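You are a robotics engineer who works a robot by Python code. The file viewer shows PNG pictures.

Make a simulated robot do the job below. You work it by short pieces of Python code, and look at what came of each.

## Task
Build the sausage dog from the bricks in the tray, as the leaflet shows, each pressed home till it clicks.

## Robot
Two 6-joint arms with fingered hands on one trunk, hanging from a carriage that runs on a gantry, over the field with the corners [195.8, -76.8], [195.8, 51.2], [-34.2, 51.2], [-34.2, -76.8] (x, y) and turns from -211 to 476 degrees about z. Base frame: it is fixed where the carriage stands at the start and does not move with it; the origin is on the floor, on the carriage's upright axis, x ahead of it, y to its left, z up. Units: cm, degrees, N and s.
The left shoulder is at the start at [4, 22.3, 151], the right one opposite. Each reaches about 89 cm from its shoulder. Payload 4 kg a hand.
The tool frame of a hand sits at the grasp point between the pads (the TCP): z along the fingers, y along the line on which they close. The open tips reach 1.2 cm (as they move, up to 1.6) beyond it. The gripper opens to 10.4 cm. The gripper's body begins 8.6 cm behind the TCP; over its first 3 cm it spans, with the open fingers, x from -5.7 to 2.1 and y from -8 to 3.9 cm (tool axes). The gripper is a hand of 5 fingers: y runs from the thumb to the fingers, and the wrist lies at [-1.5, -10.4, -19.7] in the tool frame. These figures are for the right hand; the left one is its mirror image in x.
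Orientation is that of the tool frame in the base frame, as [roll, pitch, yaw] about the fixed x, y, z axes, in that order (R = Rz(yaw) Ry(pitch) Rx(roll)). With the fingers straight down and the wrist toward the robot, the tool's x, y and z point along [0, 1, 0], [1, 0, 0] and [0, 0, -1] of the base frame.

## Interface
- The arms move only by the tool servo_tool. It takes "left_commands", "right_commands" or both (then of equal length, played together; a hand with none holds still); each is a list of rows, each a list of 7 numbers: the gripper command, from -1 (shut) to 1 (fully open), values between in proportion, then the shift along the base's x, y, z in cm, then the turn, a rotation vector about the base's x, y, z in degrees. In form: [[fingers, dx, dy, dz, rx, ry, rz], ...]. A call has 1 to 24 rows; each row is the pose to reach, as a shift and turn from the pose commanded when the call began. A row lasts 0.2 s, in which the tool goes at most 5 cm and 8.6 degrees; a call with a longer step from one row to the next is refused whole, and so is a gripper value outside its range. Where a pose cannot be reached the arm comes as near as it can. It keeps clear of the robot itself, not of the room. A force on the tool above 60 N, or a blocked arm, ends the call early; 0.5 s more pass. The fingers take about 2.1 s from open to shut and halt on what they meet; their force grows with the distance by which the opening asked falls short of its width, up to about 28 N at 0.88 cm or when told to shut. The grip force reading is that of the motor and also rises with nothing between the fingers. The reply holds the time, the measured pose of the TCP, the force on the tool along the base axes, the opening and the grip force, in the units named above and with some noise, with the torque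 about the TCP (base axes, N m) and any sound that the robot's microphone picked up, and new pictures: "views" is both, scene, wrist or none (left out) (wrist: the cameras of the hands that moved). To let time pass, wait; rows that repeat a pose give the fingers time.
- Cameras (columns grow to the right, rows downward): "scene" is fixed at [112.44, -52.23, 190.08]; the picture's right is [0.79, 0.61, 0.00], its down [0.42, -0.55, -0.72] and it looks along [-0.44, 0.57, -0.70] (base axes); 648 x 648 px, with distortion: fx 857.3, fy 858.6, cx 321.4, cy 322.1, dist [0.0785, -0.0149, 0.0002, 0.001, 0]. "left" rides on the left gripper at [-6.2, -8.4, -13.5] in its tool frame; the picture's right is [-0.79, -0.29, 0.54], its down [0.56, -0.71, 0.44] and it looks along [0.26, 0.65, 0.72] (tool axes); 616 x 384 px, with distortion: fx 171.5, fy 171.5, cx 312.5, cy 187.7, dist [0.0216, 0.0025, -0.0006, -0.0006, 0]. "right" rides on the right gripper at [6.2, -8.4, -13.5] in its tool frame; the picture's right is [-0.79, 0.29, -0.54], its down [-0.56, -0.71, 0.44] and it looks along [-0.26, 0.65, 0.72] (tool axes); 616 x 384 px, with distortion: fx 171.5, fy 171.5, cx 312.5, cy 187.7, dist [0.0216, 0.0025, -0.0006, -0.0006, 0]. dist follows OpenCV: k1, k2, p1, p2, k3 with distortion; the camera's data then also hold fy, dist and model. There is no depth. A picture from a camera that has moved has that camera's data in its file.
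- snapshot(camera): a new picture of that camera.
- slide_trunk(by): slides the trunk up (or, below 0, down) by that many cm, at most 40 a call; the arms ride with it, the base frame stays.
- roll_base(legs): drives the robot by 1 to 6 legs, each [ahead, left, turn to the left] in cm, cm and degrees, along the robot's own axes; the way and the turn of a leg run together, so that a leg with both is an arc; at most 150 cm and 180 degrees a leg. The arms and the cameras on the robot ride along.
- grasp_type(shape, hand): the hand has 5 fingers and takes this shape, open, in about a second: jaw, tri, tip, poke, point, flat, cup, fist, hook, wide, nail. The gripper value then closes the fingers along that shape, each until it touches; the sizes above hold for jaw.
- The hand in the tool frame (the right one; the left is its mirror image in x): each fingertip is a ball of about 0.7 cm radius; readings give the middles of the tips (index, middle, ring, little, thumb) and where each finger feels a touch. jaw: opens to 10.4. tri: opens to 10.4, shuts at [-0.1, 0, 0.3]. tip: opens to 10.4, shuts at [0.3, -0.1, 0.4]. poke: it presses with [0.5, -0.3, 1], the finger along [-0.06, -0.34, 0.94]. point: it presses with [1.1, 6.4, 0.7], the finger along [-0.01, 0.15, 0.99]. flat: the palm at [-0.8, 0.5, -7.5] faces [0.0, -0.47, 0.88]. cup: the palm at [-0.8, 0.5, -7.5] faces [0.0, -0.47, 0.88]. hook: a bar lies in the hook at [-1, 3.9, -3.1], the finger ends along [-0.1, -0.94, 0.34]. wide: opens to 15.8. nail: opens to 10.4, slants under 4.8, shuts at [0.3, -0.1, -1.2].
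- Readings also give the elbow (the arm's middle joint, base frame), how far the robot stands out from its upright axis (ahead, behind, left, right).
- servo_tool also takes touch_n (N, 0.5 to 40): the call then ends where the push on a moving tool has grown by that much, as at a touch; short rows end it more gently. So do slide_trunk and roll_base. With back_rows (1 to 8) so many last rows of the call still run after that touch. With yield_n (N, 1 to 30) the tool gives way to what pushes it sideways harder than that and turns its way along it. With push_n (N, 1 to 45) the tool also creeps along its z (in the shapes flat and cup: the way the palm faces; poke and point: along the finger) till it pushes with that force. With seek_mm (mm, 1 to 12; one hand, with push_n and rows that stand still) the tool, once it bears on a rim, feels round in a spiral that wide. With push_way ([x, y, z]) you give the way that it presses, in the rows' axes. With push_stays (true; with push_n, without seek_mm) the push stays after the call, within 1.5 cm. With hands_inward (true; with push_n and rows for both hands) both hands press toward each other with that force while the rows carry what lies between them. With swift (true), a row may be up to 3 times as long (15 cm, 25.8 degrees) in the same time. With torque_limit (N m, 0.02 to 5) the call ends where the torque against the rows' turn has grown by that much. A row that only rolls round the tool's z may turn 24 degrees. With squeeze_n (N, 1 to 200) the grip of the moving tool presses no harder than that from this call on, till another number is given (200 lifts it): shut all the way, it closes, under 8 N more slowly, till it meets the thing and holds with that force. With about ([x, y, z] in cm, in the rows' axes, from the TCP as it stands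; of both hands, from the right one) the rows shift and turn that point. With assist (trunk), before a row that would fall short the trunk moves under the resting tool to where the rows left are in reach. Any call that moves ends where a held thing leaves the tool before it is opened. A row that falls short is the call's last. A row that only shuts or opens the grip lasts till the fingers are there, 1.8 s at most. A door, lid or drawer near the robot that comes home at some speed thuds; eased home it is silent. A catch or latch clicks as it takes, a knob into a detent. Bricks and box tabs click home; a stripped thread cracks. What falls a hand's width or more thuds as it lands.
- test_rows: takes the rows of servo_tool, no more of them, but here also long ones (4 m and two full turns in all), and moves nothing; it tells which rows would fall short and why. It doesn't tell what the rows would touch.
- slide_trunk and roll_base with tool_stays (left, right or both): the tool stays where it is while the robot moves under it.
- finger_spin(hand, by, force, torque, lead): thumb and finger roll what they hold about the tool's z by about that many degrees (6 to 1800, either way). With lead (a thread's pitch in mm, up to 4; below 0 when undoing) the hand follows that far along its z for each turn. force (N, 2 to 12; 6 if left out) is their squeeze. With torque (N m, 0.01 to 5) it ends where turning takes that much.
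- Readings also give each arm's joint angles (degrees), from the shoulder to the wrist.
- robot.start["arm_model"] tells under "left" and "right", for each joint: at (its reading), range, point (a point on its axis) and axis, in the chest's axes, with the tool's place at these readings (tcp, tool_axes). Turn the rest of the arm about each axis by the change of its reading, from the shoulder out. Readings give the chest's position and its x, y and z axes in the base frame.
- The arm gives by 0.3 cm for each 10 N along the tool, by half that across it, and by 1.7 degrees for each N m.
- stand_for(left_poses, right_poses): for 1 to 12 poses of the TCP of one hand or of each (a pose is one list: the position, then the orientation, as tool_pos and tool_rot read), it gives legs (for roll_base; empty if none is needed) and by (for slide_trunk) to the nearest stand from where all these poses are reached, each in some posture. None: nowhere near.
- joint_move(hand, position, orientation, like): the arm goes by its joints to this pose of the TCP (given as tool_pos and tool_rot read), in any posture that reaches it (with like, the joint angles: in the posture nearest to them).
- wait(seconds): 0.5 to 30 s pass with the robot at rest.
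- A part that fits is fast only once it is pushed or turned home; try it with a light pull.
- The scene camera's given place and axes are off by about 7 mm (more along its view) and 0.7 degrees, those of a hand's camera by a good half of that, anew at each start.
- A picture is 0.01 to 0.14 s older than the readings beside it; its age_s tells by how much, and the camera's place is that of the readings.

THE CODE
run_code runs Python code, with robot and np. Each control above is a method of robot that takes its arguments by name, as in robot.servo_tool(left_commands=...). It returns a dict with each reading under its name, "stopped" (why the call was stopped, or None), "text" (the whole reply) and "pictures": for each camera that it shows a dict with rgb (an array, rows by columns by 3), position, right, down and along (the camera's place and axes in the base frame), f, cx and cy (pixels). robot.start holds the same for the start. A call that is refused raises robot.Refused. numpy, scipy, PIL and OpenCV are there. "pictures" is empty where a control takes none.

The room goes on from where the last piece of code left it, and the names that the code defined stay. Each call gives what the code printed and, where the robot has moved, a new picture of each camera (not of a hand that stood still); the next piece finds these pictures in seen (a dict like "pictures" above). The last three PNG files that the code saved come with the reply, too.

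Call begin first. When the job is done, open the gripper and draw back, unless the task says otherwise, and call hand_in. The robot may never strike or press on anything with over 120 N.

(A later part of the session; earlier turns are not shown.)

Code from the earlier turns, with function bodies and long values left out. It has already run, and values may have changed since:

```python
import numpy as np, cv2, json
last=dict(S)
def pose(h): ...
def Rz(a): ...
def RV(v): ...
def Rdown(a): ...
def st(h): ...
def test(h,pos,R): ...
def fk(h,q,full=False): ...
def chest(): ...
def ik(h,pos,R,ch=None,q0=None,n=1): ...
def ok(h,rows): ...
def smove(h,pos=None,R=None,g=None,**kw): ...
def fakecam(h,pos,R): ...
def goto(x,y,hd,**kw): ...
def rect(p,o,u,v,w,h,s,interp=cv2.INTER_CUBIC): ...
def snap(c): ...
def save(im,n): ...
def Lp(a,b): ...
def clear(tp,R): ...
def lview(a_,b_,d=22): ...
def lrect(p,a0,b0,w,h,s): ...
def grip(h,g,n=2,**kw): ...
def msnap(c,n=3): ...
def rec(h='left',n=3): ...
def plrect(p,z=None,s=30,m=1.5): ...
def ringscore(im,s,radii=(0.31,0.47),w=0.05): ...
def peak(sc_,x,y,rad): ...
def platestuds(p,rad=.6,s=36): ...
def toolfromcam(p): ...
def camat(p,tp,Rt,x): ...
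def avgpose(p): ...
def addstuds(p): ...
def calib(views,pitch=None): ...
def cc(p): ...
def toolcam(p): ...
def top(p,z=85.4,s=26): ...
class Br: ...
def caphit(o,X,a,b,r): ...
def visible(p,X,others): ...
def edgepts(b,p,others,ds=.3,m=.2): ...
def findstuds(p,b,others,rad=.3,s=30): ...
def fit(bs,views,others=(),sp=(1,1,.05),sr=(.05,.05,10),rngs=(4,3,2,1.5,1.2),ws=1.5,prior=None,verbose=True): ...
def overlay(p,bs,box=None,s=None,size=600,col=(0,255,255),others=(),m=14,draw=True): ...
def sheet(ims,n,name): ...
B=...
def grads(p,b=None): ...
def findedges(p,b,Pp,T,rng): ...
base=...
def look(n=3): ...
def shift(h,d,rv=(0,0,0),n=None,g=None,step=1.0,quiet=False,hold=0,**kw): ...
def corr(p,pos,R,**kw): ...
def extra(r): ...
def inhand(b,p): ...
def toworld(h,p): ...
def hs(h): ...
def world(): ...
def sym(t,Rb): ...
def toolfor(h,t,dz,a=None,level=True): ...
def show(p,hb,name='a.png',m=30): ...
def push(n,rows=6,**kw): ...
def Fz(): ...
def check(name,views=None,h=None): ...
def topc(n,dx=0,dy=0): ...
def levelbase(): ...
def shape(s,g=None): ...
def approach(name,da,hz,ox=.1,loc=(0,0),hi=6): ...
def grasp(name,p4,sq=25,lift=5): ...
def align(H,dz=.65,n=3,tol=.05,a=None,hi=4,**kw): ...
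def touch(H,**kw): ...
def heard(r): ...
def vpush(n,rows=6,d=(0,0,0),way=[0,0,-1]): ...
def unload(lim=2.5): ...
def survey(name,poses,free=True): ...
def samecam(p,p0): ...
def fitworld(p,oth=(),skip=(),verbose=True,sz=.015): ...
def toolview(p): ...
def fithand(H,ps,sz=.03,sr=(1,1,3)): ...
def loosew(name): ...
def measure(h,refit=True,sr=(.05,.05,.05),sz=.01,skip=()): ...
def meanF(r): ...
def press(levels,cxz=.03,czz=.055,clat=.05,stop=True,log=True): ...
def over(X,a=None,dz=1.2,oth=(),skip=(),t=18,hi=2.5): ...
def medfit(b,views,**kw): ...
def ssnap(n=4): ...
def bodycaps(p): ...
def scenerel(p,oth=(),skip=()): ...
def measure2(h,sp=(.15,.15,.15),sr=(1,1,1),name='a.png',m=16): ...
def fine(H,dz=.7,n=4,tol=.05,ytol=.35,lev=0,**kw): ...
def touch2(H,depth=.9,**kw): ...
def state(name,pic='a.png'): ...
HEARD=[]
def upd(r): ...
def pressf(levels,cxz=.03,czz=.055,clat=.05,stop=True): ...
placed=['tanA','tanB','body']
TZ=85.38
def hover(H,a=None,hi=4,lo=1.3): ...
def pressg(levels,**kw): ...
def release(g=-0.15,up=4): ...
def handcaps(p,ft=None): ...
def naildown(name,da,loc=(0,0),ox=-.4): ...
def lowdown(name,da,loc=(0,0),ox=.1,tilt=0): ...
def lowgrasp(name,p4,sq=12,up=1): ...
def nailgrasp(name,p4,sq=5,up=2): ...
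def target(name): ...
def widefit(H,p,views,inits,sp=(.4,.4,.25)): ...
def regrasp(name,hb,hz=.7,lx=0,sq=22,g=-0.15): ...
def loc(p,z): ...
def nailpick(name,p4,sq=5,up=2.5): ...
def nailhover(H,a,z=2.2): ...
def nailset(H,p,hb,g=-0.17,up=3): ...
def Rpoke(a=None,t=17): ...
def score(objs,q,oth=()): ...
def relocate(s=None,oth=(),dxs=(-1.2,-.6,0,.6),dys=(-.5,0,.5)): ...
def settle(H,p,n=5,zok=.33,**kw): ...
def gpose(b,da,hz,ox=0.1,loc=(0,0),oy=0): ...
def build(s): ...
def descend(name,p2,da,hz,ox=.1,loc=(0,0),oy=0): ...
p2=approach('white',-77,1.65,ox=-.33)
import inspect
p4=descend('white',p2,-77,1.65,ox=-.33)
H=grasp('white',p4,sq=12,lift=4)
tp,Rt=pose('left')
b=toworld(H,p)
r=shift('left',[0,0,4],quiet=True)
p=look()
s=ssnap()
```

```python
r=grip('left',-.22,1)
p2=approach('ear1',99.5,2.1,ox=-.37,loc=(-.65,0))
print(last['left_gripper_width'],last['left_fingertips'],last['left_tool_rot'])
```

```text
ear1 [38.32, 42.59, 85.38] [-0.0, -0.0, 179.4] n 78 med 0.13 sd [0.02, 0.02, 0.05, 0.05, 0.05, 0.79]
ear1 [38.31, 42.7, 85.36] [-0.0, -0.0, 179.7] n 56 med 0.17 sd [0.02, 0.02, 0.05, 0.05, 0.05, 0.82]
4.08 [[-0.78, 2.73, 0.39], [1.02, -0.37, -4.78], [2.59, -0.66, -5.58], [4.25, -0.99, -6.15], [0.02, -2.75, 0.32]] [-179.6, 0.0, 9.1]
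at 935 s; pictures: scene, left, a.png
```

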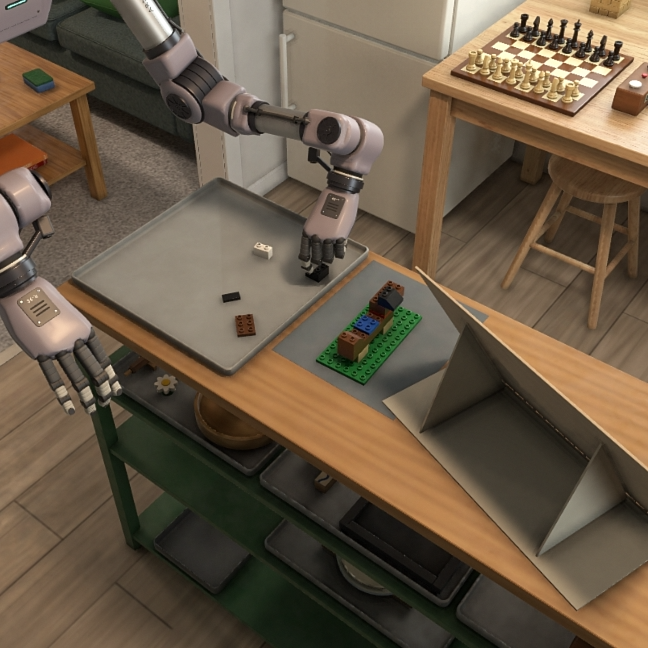

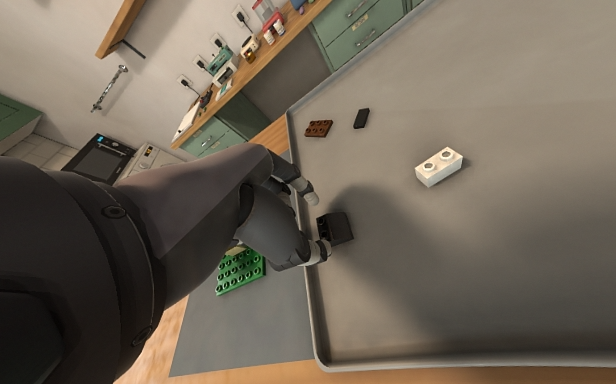

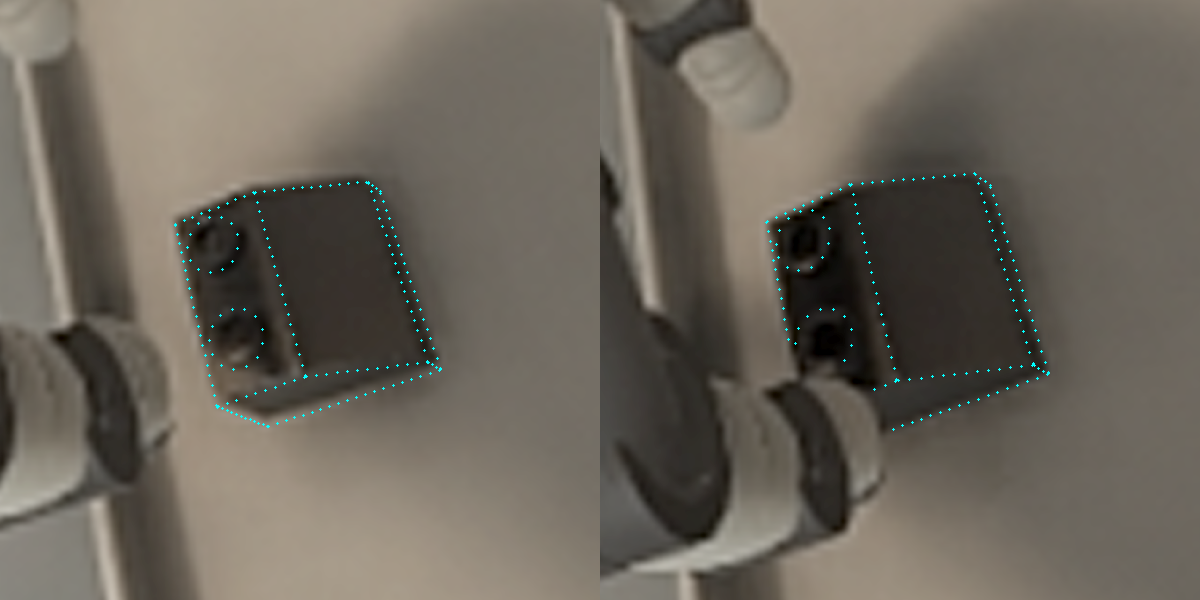

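```python
p4=descend('ear1',p2,99.5,2.08,ox=-.37,loc=(-.65,0))
s=ssnap();sheet([overlay(p4,B['ear1'],m=24),overlay(s,B['ear1'],m=24)],2,'a.png');print(last['left_fingertips'],last['left_ft_force'])
```

```text
ear1 [38.28, 42.67, 85.35] [-0.0, -0.0, 179.9] n 54 med 0.14 sd [0.02, 0.03, 0.05, 0.05, 0.05, 0.82]
None None
ear1 [38.37, 42.65, 85.38] [-0.0, -0.0, -180.0] n 50 med 0.08 sd [0.02, 0.03, 0.04, 0.05, 0.05, 0.83]
in hand [-1.03, -0.07, 2.16] yaw -99.1 tilt about tool x -0.1 about tool y -0.2
[[-0.78, 2.73, 0.39], [1.02, -0.37, -4.78], [2.59, -0.66, -5.58], [4.25, -0.99, -6.15], [0.02, -2.75, 0.32]] [0.6, 1.0, -0.3]
at 938 s; pictures: scene, left, a.png
```

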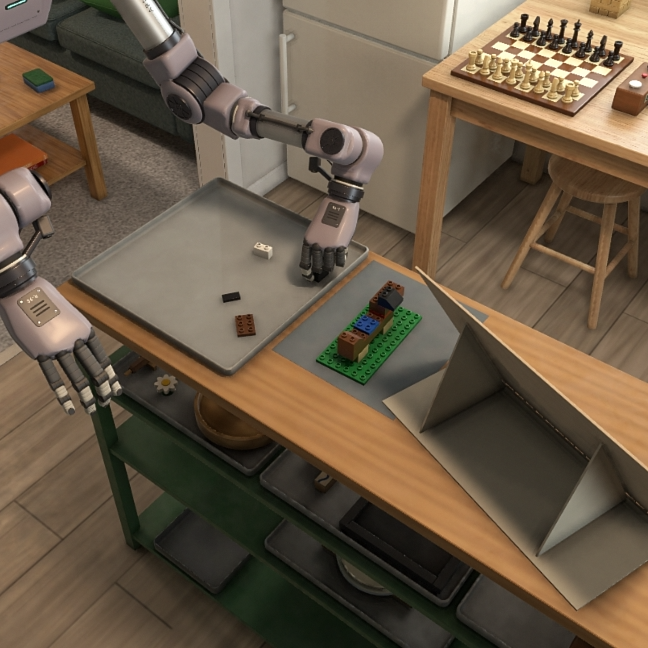

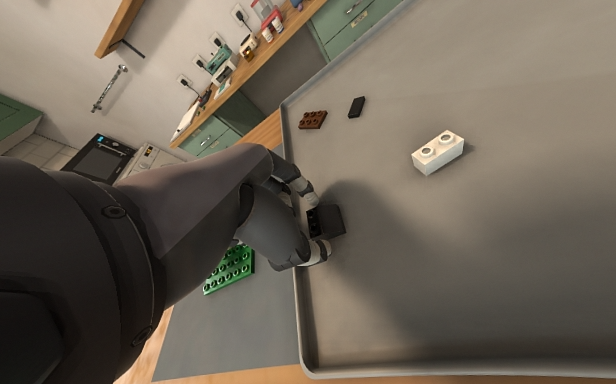

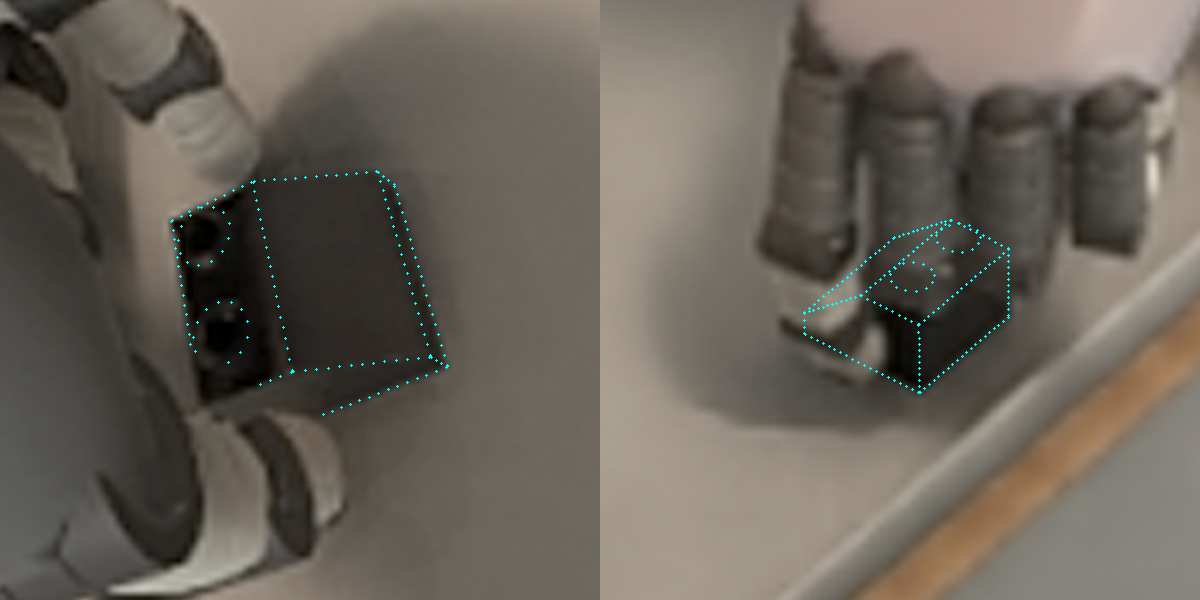

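```python
r=shift('left',[0,0,-.2],n=2,quiet=True,touch_n=2.5)
b=B['ear1'];p4=look();b.pos[2]=TZ;fit(b,[p4],sp=(.3,.3,.05),rngs=(2,1.2));h=inhand(b,p4);print(hs(h))
if 1.85<h.pos[2]<2.05:
    H=grasp('ear1',p4,sq=16,lift=4)
```

```text
ear1 [38.36, 42.7, 85.36] [-0.0, -0.0, -179.8] n 50 med 0.18 sd [0.03, 0.03, 0.05, 0.05, 0.05, 0.91]
in hand [-1.05, -0.12, 1.85] yaw -98.9 tilt about tool x -0.0 about tool y -0.2
at 939 s; pictures: scene
```

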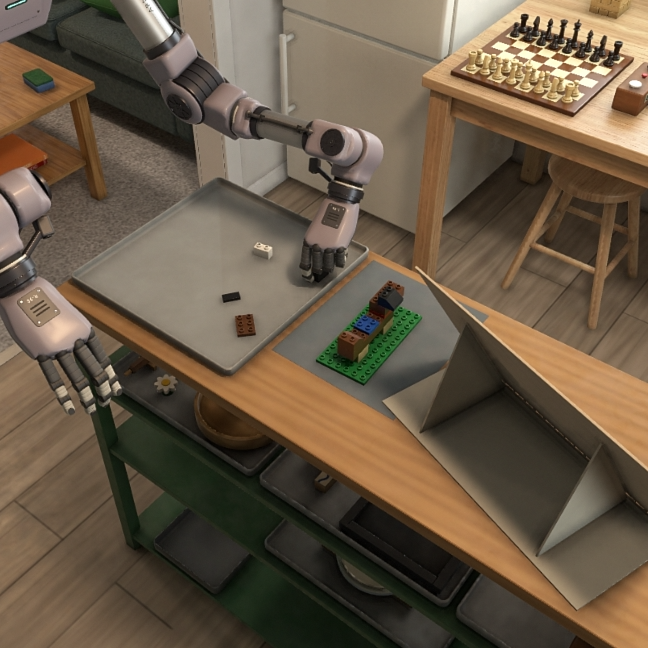

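```python
zs=[]
for i in range(2):
    p4=look(4);b.pos[2]=TZ;fit(b,[p4],sp=(.3,.3,.05),rngs=(2,1.2),verbose=False);h=inhand(b,p4);print(hs(h));zs.append(h.pos[2])
dz=1.98-np.mean(zs)
if abs(dz)>.04:
    r=shift('left',[0,0,dz],n=1,quiet=True)
    p4=look(4);b.pos[2]=TZ;fit(b,[p4],sp=(.3,.3,.05),rngs=(2,1.2),verbose=False);h=inhand(b,p4);print(hs(h))
if 1.88<h.pos[2]<2.08:
    H=grasp('ear1',p4,sq=16,lift=4)
```

```text
in hand [-1.05, -0.13, 1.84] yaw -98.9 tilt about tool x -0.0 about tool y -0.2
in hand [-1.05, -0.12, 1.84] yaw -98.9 tilt about tool x -0.0 about tool y -0.2
in hand [-1.03, -0.11, 1.95] yaw -99.2 tilt about tool x 0.0 about tool y -0.2
left_ft_force: [-1.2, 0.4, -0.3] | left_mean force: [-0.05, -0.05, 0.27] | left_ft_torque: [0.0, -0.02, 0.0] | left_gripper_width: 2.8 | left_grip_force: 16.1 | left_touch: [[-0.59, 1.45, 0.41], -, -, -, [0.06, -1.55, 0.18]] | left joints allow a turn about the tool's z of: [90.0, -140.0] | stops so far: 2
[[-0.72, 1.88, 0.44], [1.03, -0.47, -5.22], [2.58, -0.72, -5.94], [4.23, -1.04, -6.6], [0.3, -2.1, 0.19]]
ear1 [38.41, 42.7, 85.35] [-0.4, -0.4, 176.0] n 41 med 0.15 sd [0.03, 0.03, 0.04, 1.4, 1.27, 1.03]
in hand [-0.92, -0.12, 1.96] yaw -103.1 tilt about tool x 0.5 about tool y -0.5
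left_ft_force: [0.5, 0.0, 0.0] | left_ft_torque: [-0.01, 0.0, -0.01] | left_gripper_width: 2.51 | left_grip_force: 16.3 | left_touch: [[-0.6, 1.48, 0.45], -, -, -, [-0.09, -1.61, 0.35]] | left joints allow a turn about the tool's z of: [40.0, -130.0] | stops so far: 2
ear1 [38.45, 42.82, 89.43] [-0.5, -0.3, 178.6] n 51 med 0.13 sd [0.03, 0.03, 0.04, 1.06, 1.18, 0.81]
in hand [-1.0, -0.11, 1.97] yaw -100.5 tilt about tool x 0.5 about tool y -0.3
at 945 s; pictures: scene, left, b.png
```

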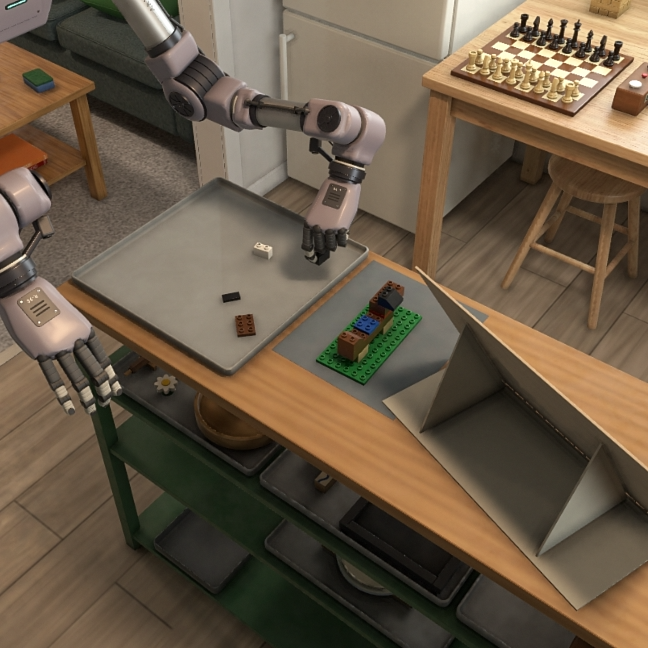

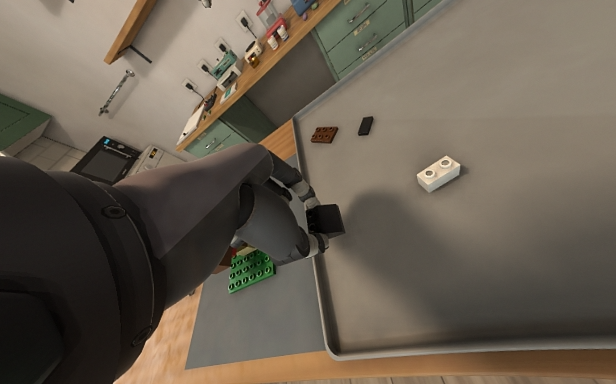

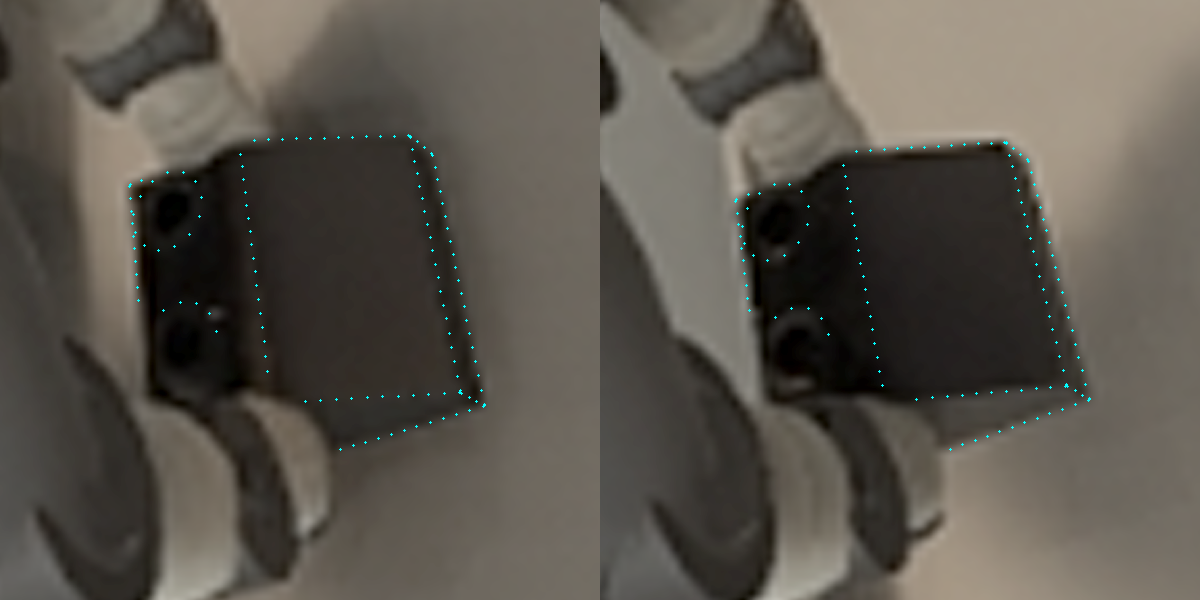

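```python
tp,Rt=pose('left');r=shift('left',[0,0,101-tp[2]],step=2,quiet=True)
goto(-2,15,0)
p=look();H=fithand(H,[p])
p,hb,h2=hover(H,a=-75,hi=4.5,lo=2.8)
```

```text
[-1.83, 14.61, 0.6] [59.7, 9.4, 43.5, 33.3]
in hand [-1.0, -0.11, 1.98] yaw -100.4 tilt about tool x 0.4 about tool y -0.5 [0.02 0.03 0.03 0.84 0.87 0.74]
base [55.63, 35.43, 84.84] [0.0, -0.0, 93.5] n 612 med 0.26 sd [0.01, 0.01, 0.01, 0.05, 0.05, 0.07]
in hand [-1.0, -0.09, 1.99] yaw -100.1 tilt about tool x 0.5 about tool y -0.5 | off [0.   0.05 2.7 ] rot [ 0.5 -0.4  0.1] sd [0.02 0.03 0.03 0.91 0.8  0.66] F [-0.1, 0.1, -0.1] plate [55.56 35.34 84.85] 93.4
at 951 s; pictures: scene, right, left, a.png
```

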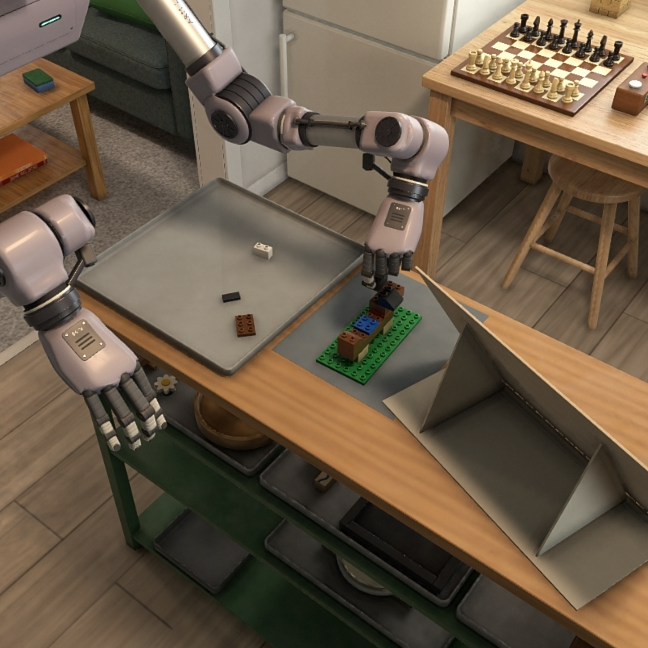

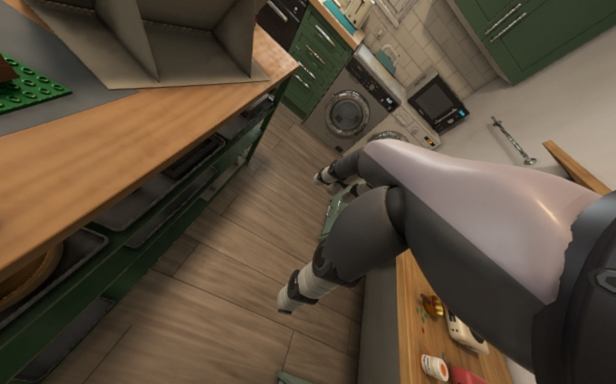

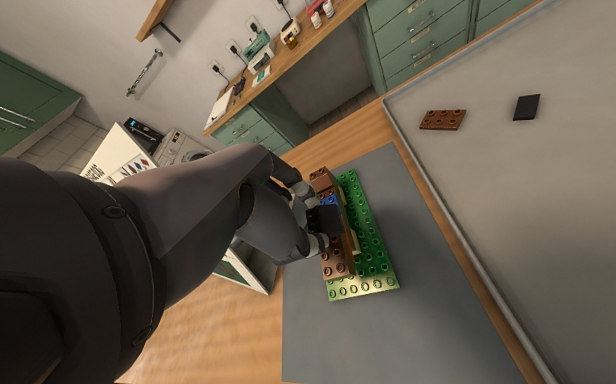

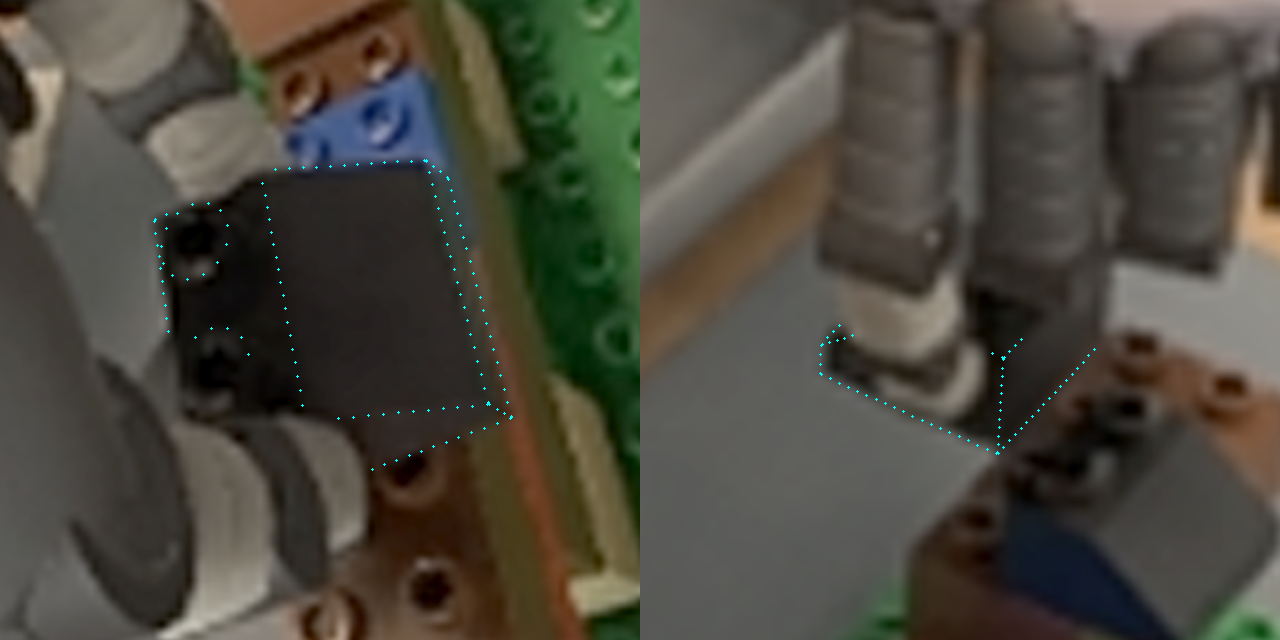

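```python
e=p['e'];d=base.R@(np.array([0,.2,2.7])-e);d[2]=0
r=shift('left',d,quiet=True)
r=shift('left',[0,0,-1.85],step=.25,touch_n=2.5,quiet=True);extra(r)
p,hb,h2=measure2(H)
if not r['stopped']:
    p,hb,h2=fine(H,dz=.7,n=3,ytol=.6)
```

```text
left_ft_force: [-0.1, 0.2, -0.2] | left_ft_torque: [0.0, 0.03, 0.01] | left_gripper_width: 2.6 | left_grip_force: 15.4 | left_touch: [[-0.73, 1.44, 0.35], -, -, -, [-0.24, -1.56, 0.26]] | left joints allow a turn about the tool's z of: [50.0, -100.0] | stops so far: 2
in hand [-1.06, -0.11, 1.94] yaw -99.9 tilt about tool x 0.4 about tool y -0.9 | off [-0.02  0.4   0.93] rot [ 0.8 -0.3  0.3] sd [0.02 0.03 0.04 0.91 0.84 0.68] F [0.1, -0.3, -0.5] plate [55.62 35.4  84.84] 93.4
in hand [-1.04, -0.11, 1.95] yaw -100.0 tilt about tool x 0.5 about tool y -0.8 | off [-0.02  0.38  0.92] rot [ 0.7 -0.3  0.3] sd [0.02 0.03 0.04 0.87 0.84 0.65] F [0.3, -0.1, -0.7] plate [55.62 35.41 84.84] 93.4
in hand [-0.95, -0.08, 2.02] yaw -100.3 tilt about tool x 0.5 about tool y -0.3 | off [-0.04  0.01  0.77] rot [ 0.2 -0.4  0.4] sd [0.03 0.03 0.04 0.95 0.87 0.81] F [-0.8, 0.0, -0.2] plate [55.74 35.43 84.86] 92.9
at 956 s; pictures: scene, left, a.png
```

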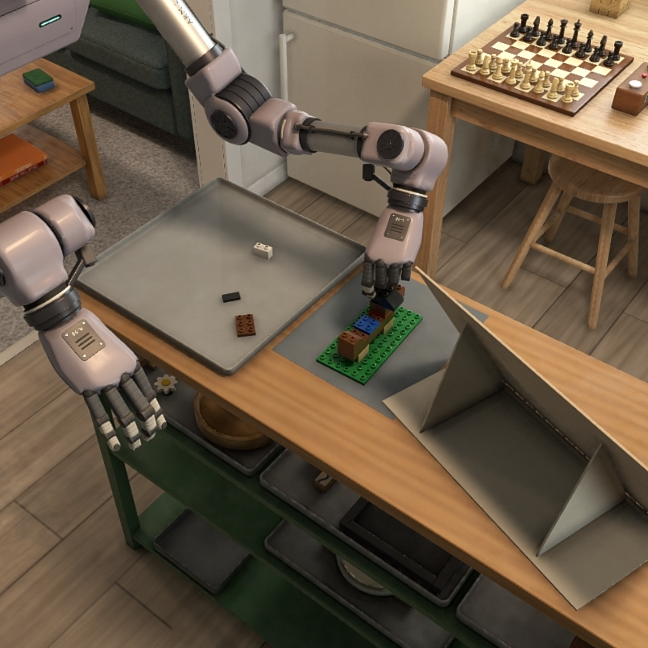

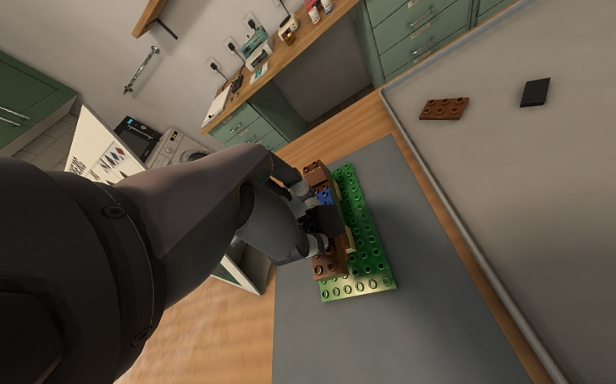

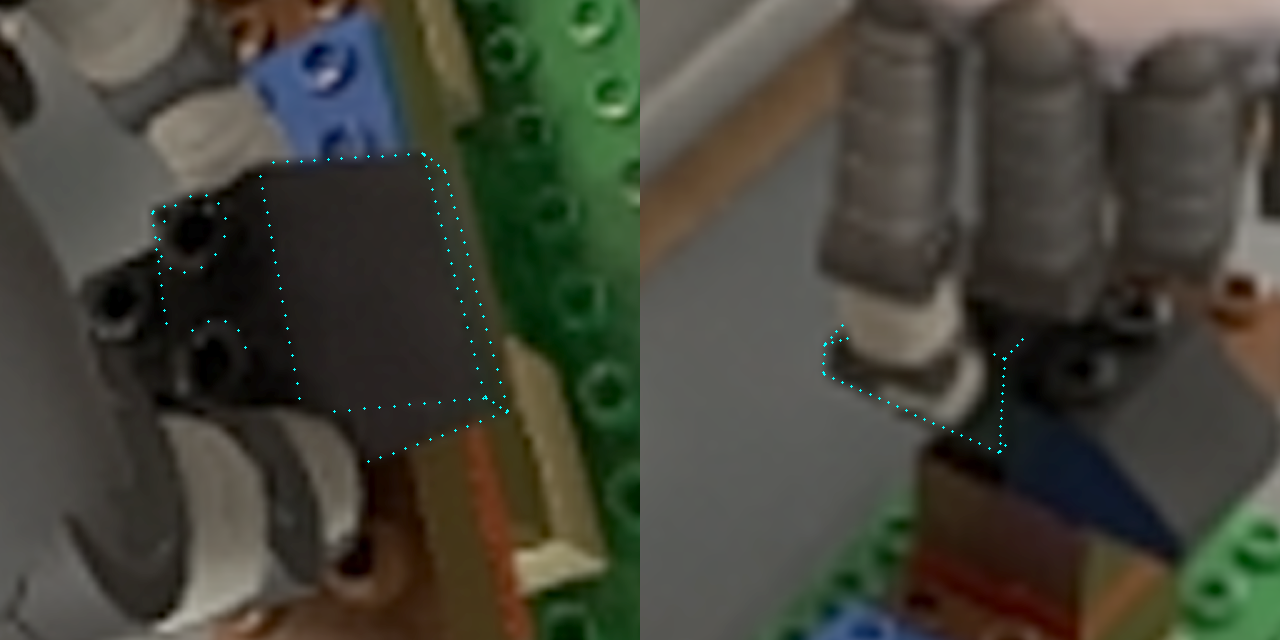

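```python
p,hb,h2=touch2(H,depth=.85)
```

```text
[] [[-0.57, 1.47, 0.36], None, None, None, [-0.09, -1.54, 0.34]]
in hand [-0.99, -0.11, 1.97] yaw -100.1 tilt about tool x 0.7 about tool y -0.6 | off [0.01 0.03 0.31] rot [ 0.6 -0.6  0.5] sd [0.03 0.03 0.03 0.91 0.84 0.7 ] F [0.9, -0.4, -0.6] plate [55.67 35.3  84.86] 93.0
at 959 s; pictures: scene, left, a.png
```

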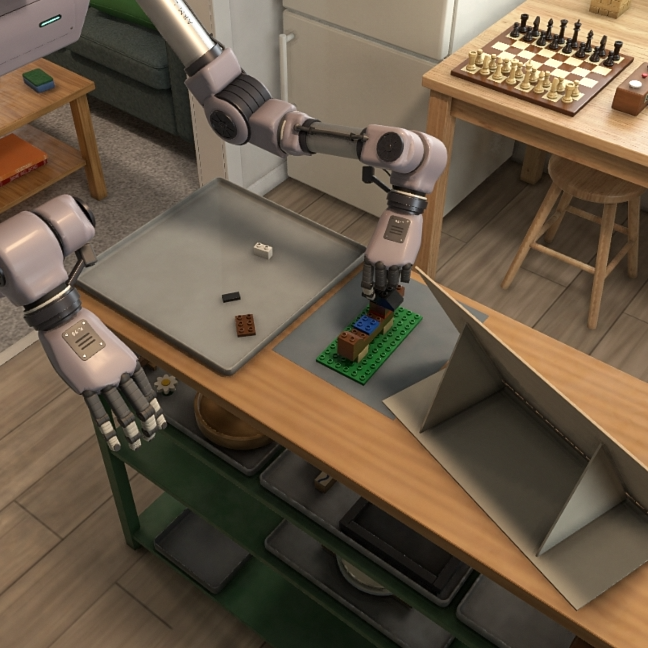

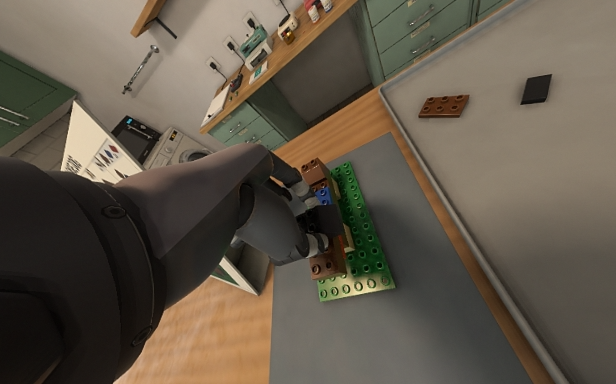

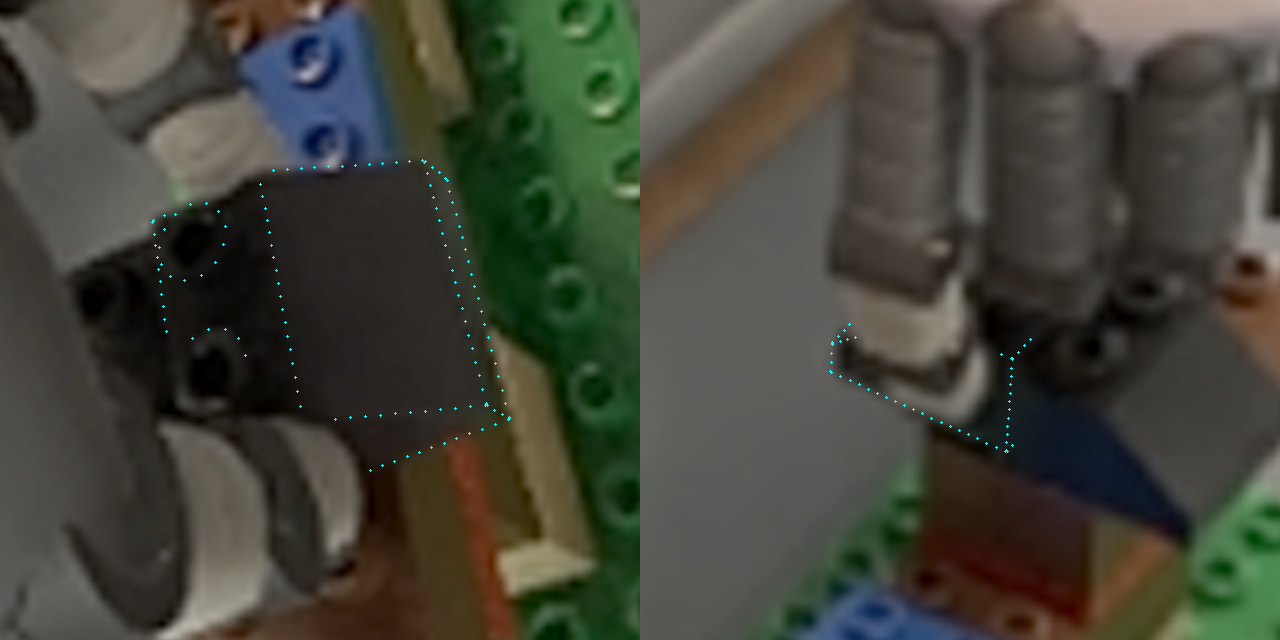

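```python
c=pressg([3,5,7,9],cxz=.02);print(c,HEARD[-2:])
p,hb,h2=measure2(H)
```

```text
3 pos [54.87, 38.7, 94.12] F [ 0.1 -0.6  2.6] T [-0.06, 0.03, 0.01] w 2.58 []
5 pos [54.81, 38.7, 93.98] F [-0.1 -0.5  4.2] T [-0.01, 0.01, -0.04] w 2.59 []
7 pos [54.88, 38.71, 93.91] F [ 0.4 -0.6  4.3] T [-0.01, 0.0, -0.01] w 2.59 []
>>> 965.7 heard: click
9 pos [54.79, 38.61, 93.66] F [1.2 0.4 7.1] T [0.04, 0.0, 0.01] w 2.63 ['heard: click']
True [(899.3, 'heard: click'), (965.7, 'heard: click')]
in hand [-0.98, -0.09, 1.86] yaw -100.6 tilt about tool x 0.5 about tool y -0.6 | off [-0.01  0.02  0.  ] rot [ 0.4 -0.5  0. ] sd [0.03 0.03 0.04 0.89 0.86 0.71] F [1.3, -0.6, 6.6] plate [55.59 35.42 84.84] 93.0
at 966 s; pictures: scene, left, a.png
```

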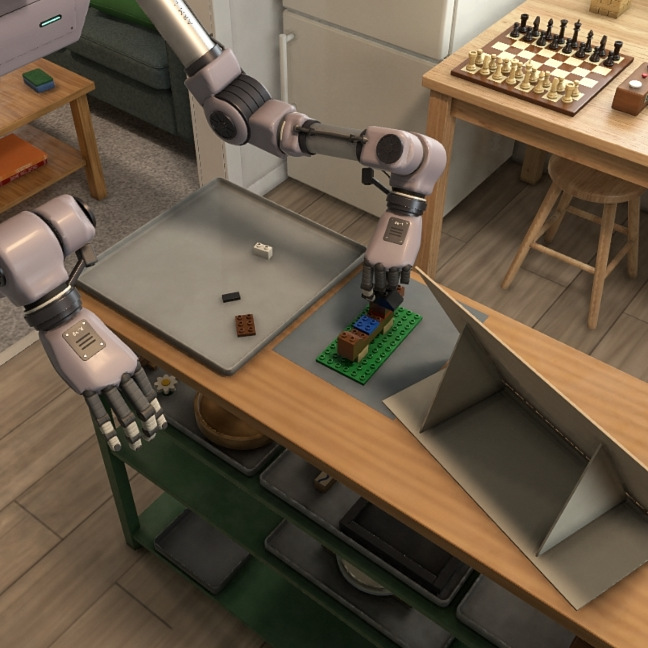

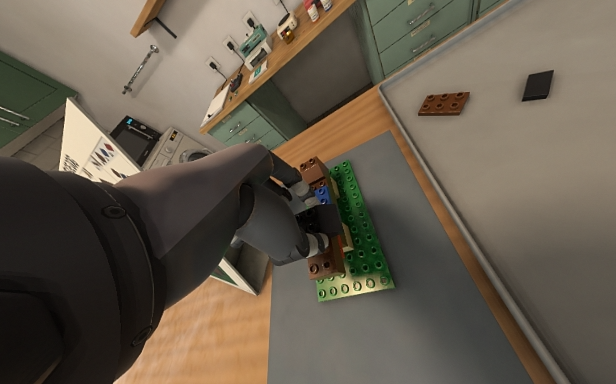

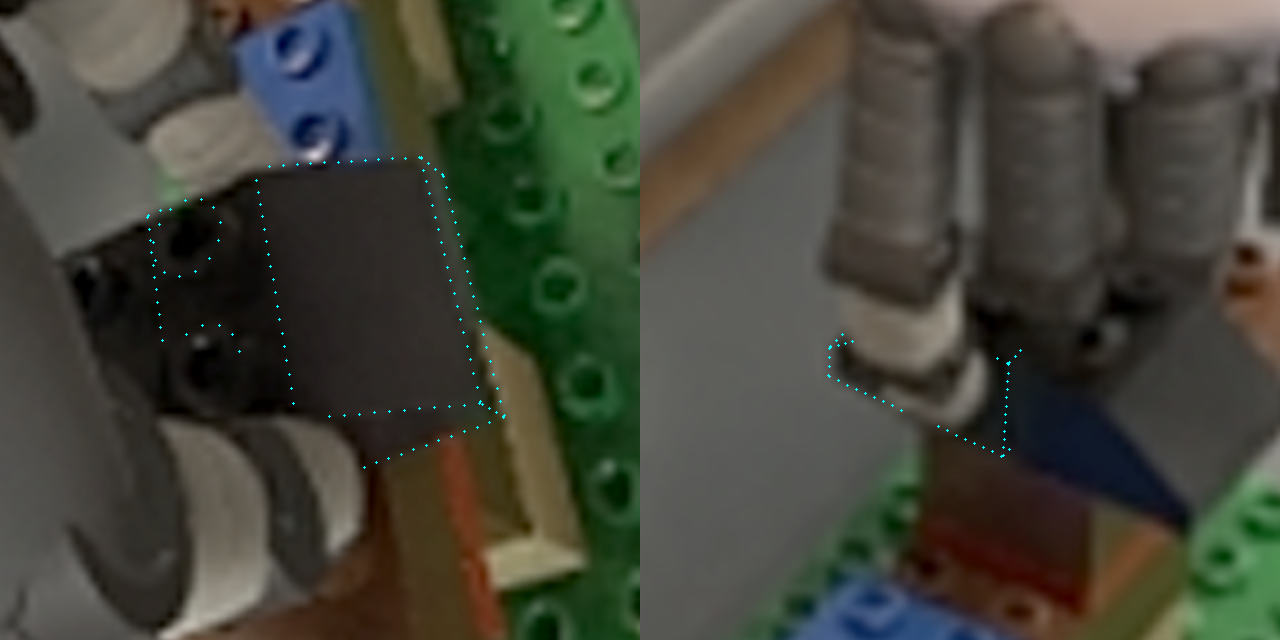

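```python
release(-.22,up=5);placed.append('ear1')
p,hb=state('ear1')
import glob,os
print(sorted(glob.glob('*.png'),key=os.path.getmtime))
```

```text
ear1 off [-0.02  0.03 -0.02] rot [ 0.5 -1.2 -0.5] sd [0.02 0.03 0.03 0.91 1.01 0.7 ] plate [55.63 35.47 84.85] 93.1
['c.png', 's.png', 'l.png', 'b.png', 'a.png']
at 973 s; pictures: scene, left, a.png
```

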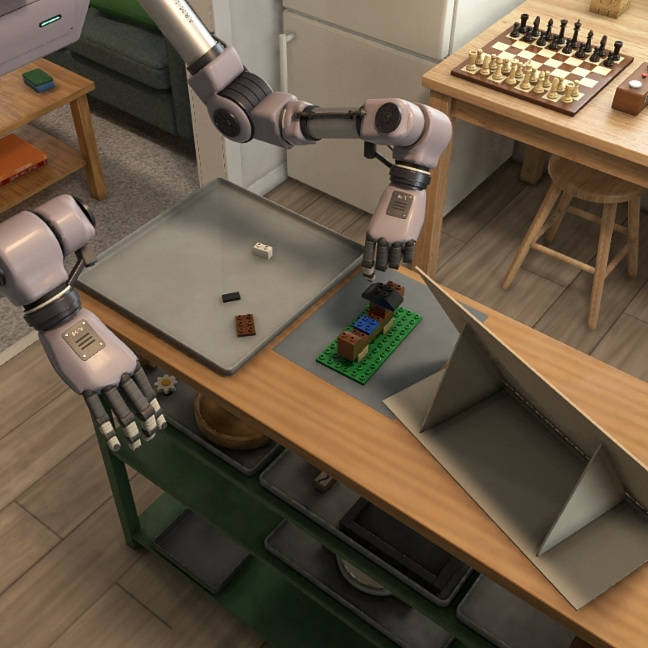

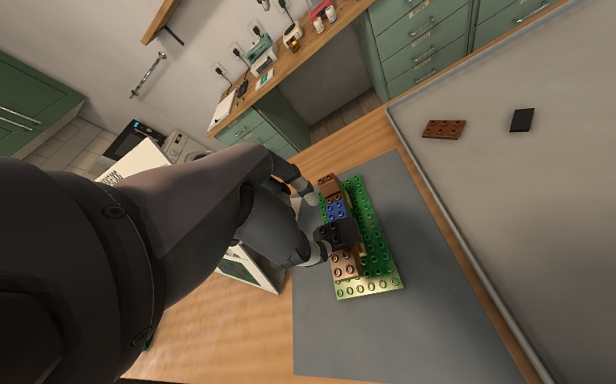

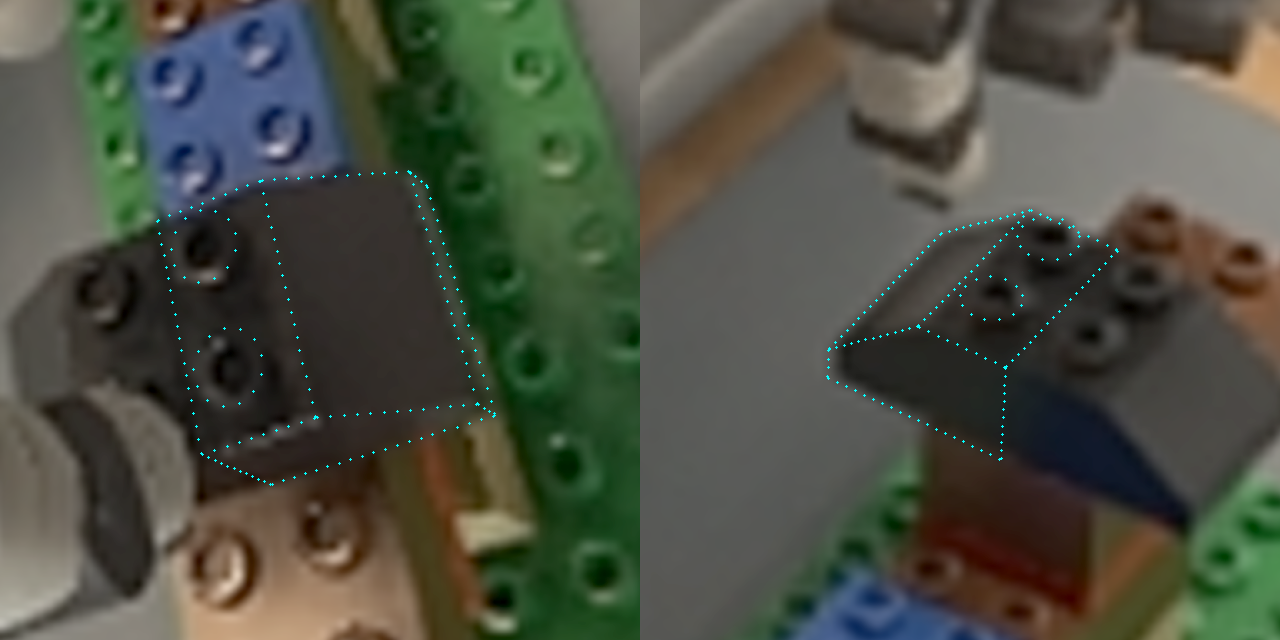

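```python
r=shift('left',[0,0,2],quiet=True)
r=smove('left',pose('left')[0]+[-4,4,0],Rdown(-20),quiet=True)
goto(-20,4,0)
r=smove('left',[27,41,99],Rdown(22),quiet=True);extra(r)
p2=approach('white',10,1.8,ox=-.35,loc=(0,.15))
print(last['left_gripper_width'],last['left_fingertips'],last['left_tool_rot'])
```

```text
[-20.21, 4.18, -0.2] [59.7, 9.4, 37.1, 33.3]
left_ft_force: [-0.9, -0.4, 0.9] | left_ft_torque: [0.0, -0.01, -0.02] | left_gripper_width: 4.16 | left_grip_force: 0.0 | left joints allow a turn about the tool's z of: [120.0, -90.0] | stops so far: 2
white [26.79, 40.98, 85.38] [0.0, 0.0, 12.3] n 62 med 0.14 sd [0.02, 0.03, 0.05, 0.05, 0.05, 0.88]
white [26.92, 40.96, 85.38] [0.0, 0.0, 11.8] n 57 med 0.14 sd [0.02, 0.03, 0.05, 0.05, 0.05, 0.8]
4.16 [[-0.84, 2.66, 0.32], [1.0, -0.37, -4.67], [2.55, -0.69, -5.47], [4.19, -1.04, -6.19], [0.06, -2.9, 0.32]] [-179.5, -0.2, 112.4]
at 983 s; pictures: scene, right, left, a.png
```

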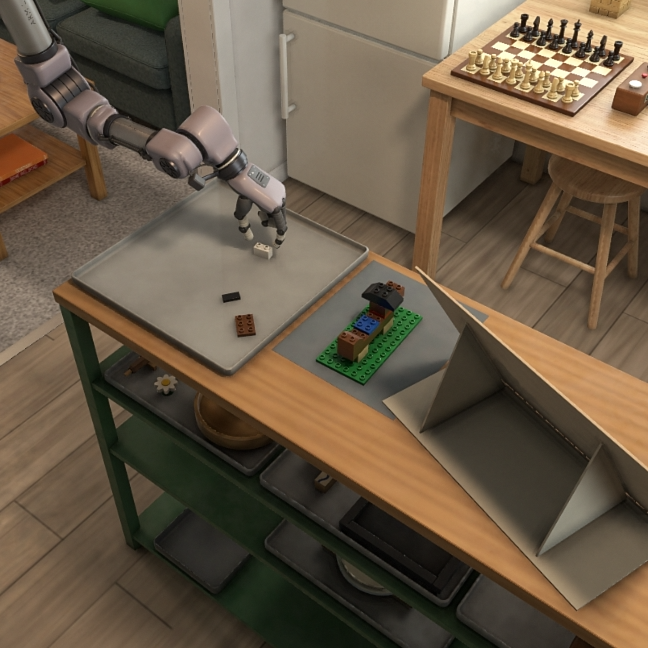

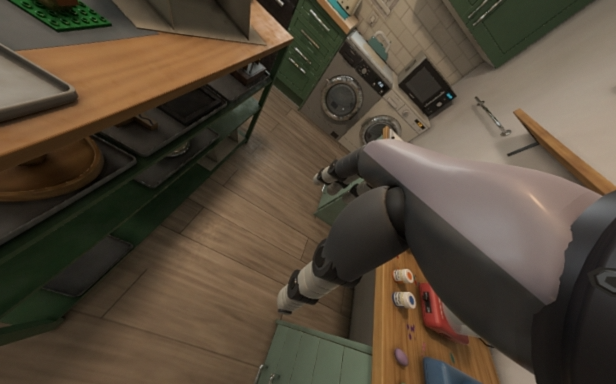

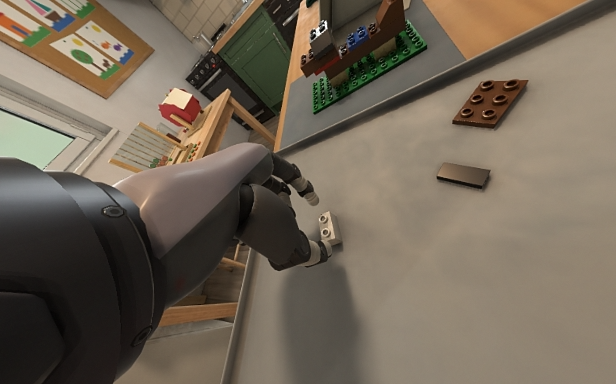

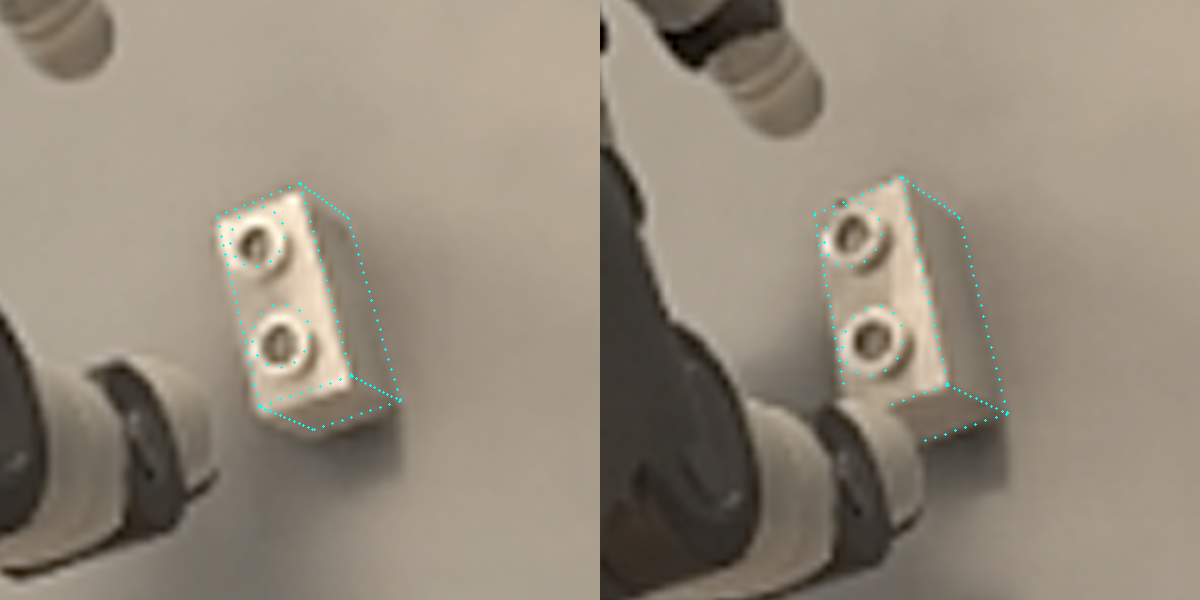

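```python
p4=descend('white',p2,10,1.85,ox=-.35,loc=(0,.15))
b=B['white'];h=inhand(b,p4)
s=ssnap();sheet([overlay(p4,B['white'],m=24),overlay(s,B['white'],m=24)],2,'a.png');print(last['left_fingertips'],last['left_ft_force'])
if 1.68<h.pos[2]<1.97 and abs(h.pos[0]+.5)<.1: H=grasp('white',p4,sq=16,lift=4)
```

```text
white [26.91, 40.93, 85.38] [0.0, 0.0, 11.8] n 56 med 0.12 sd [0.02, 0.03, 0.05, 0.05, 0.05, 0.76]
None None
white [26.86, 40.89, 85.38] [0.0, 0.0, 11.5] n 52 med 0.16 sd [0.03, 0.03, 0.05, 0.05, 0.05, 0.72]
in hand [-0.42, 0.0, 1.79] yaw -10.2 tilt about tool x 0.2 about tool y -0.1
[[-0.84, 2.66, 0.32], [1.0, -0.37, -4.67], [2.55, -0.69, -5.47], [4.19, -1.04, -6.19], [0.06, -2.9, 0.32]] [0.2, -0.5, 0.2]
left_ft_force: [-0.5, 0.1, 0.4] | left_mean force: [0.2, 0.01, 0.34] | left_ft_torque: [-0.01, -0.03, -0.01] | left_gripper_width: 2.77 | left_grip_force: 16.4 | left_touch: [[-0.62, 1.47, 0.48], -, -, -, [0.06, -1.5, 0.19]] | left joints allow a turn about the tool's z of: [180.0, -150.0] | stops so far: 2
[[-0.68, 1.92, 0.46], [1.0, -0.41, -5.11], [2.6, -0.74, -5.94], [4.23, -1.02, -6.49], [0.27, -2.07, 0.2]]
white [26.83, 41.05, 85.37] [1.0, 0.5, 8.3] n 35 med 0.14 sd [0.05, 0.04, 0.04, 0.83, 1.32, 1.0]
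in hand [-0.27, 0.05, 1.79] yaw -13.4 tilt about tool x 0.4 about tool y 1.0
left_ft_force: [0.7, -0.5, -0.2] | left_ft_torque: [0.02, 0.02, 0.05] | left_gripper_width: 2.68 | left_grip_force: 15.9 | left_touch: [[-0.54, 1.62, 0.39], -, -, -, [0.02, -1.54, 0.28]] | left joints allow a turn about the tool's z of: [140.0, -120.0] | stops so far: 2
white [26.97, 40.99, 89.38] [1.5, 0.9, 9.5] n 28 med 0.12 sd [0.05, 0.05, 0.04, 1.12, 1.32, 1.12]
in hand [-0.33, 0.05, 1.79] yaw -12.2 tilt about tool x 0.7 about tool y 1.5
at 990 s; pictures: scene, left, a.png, b.png
```

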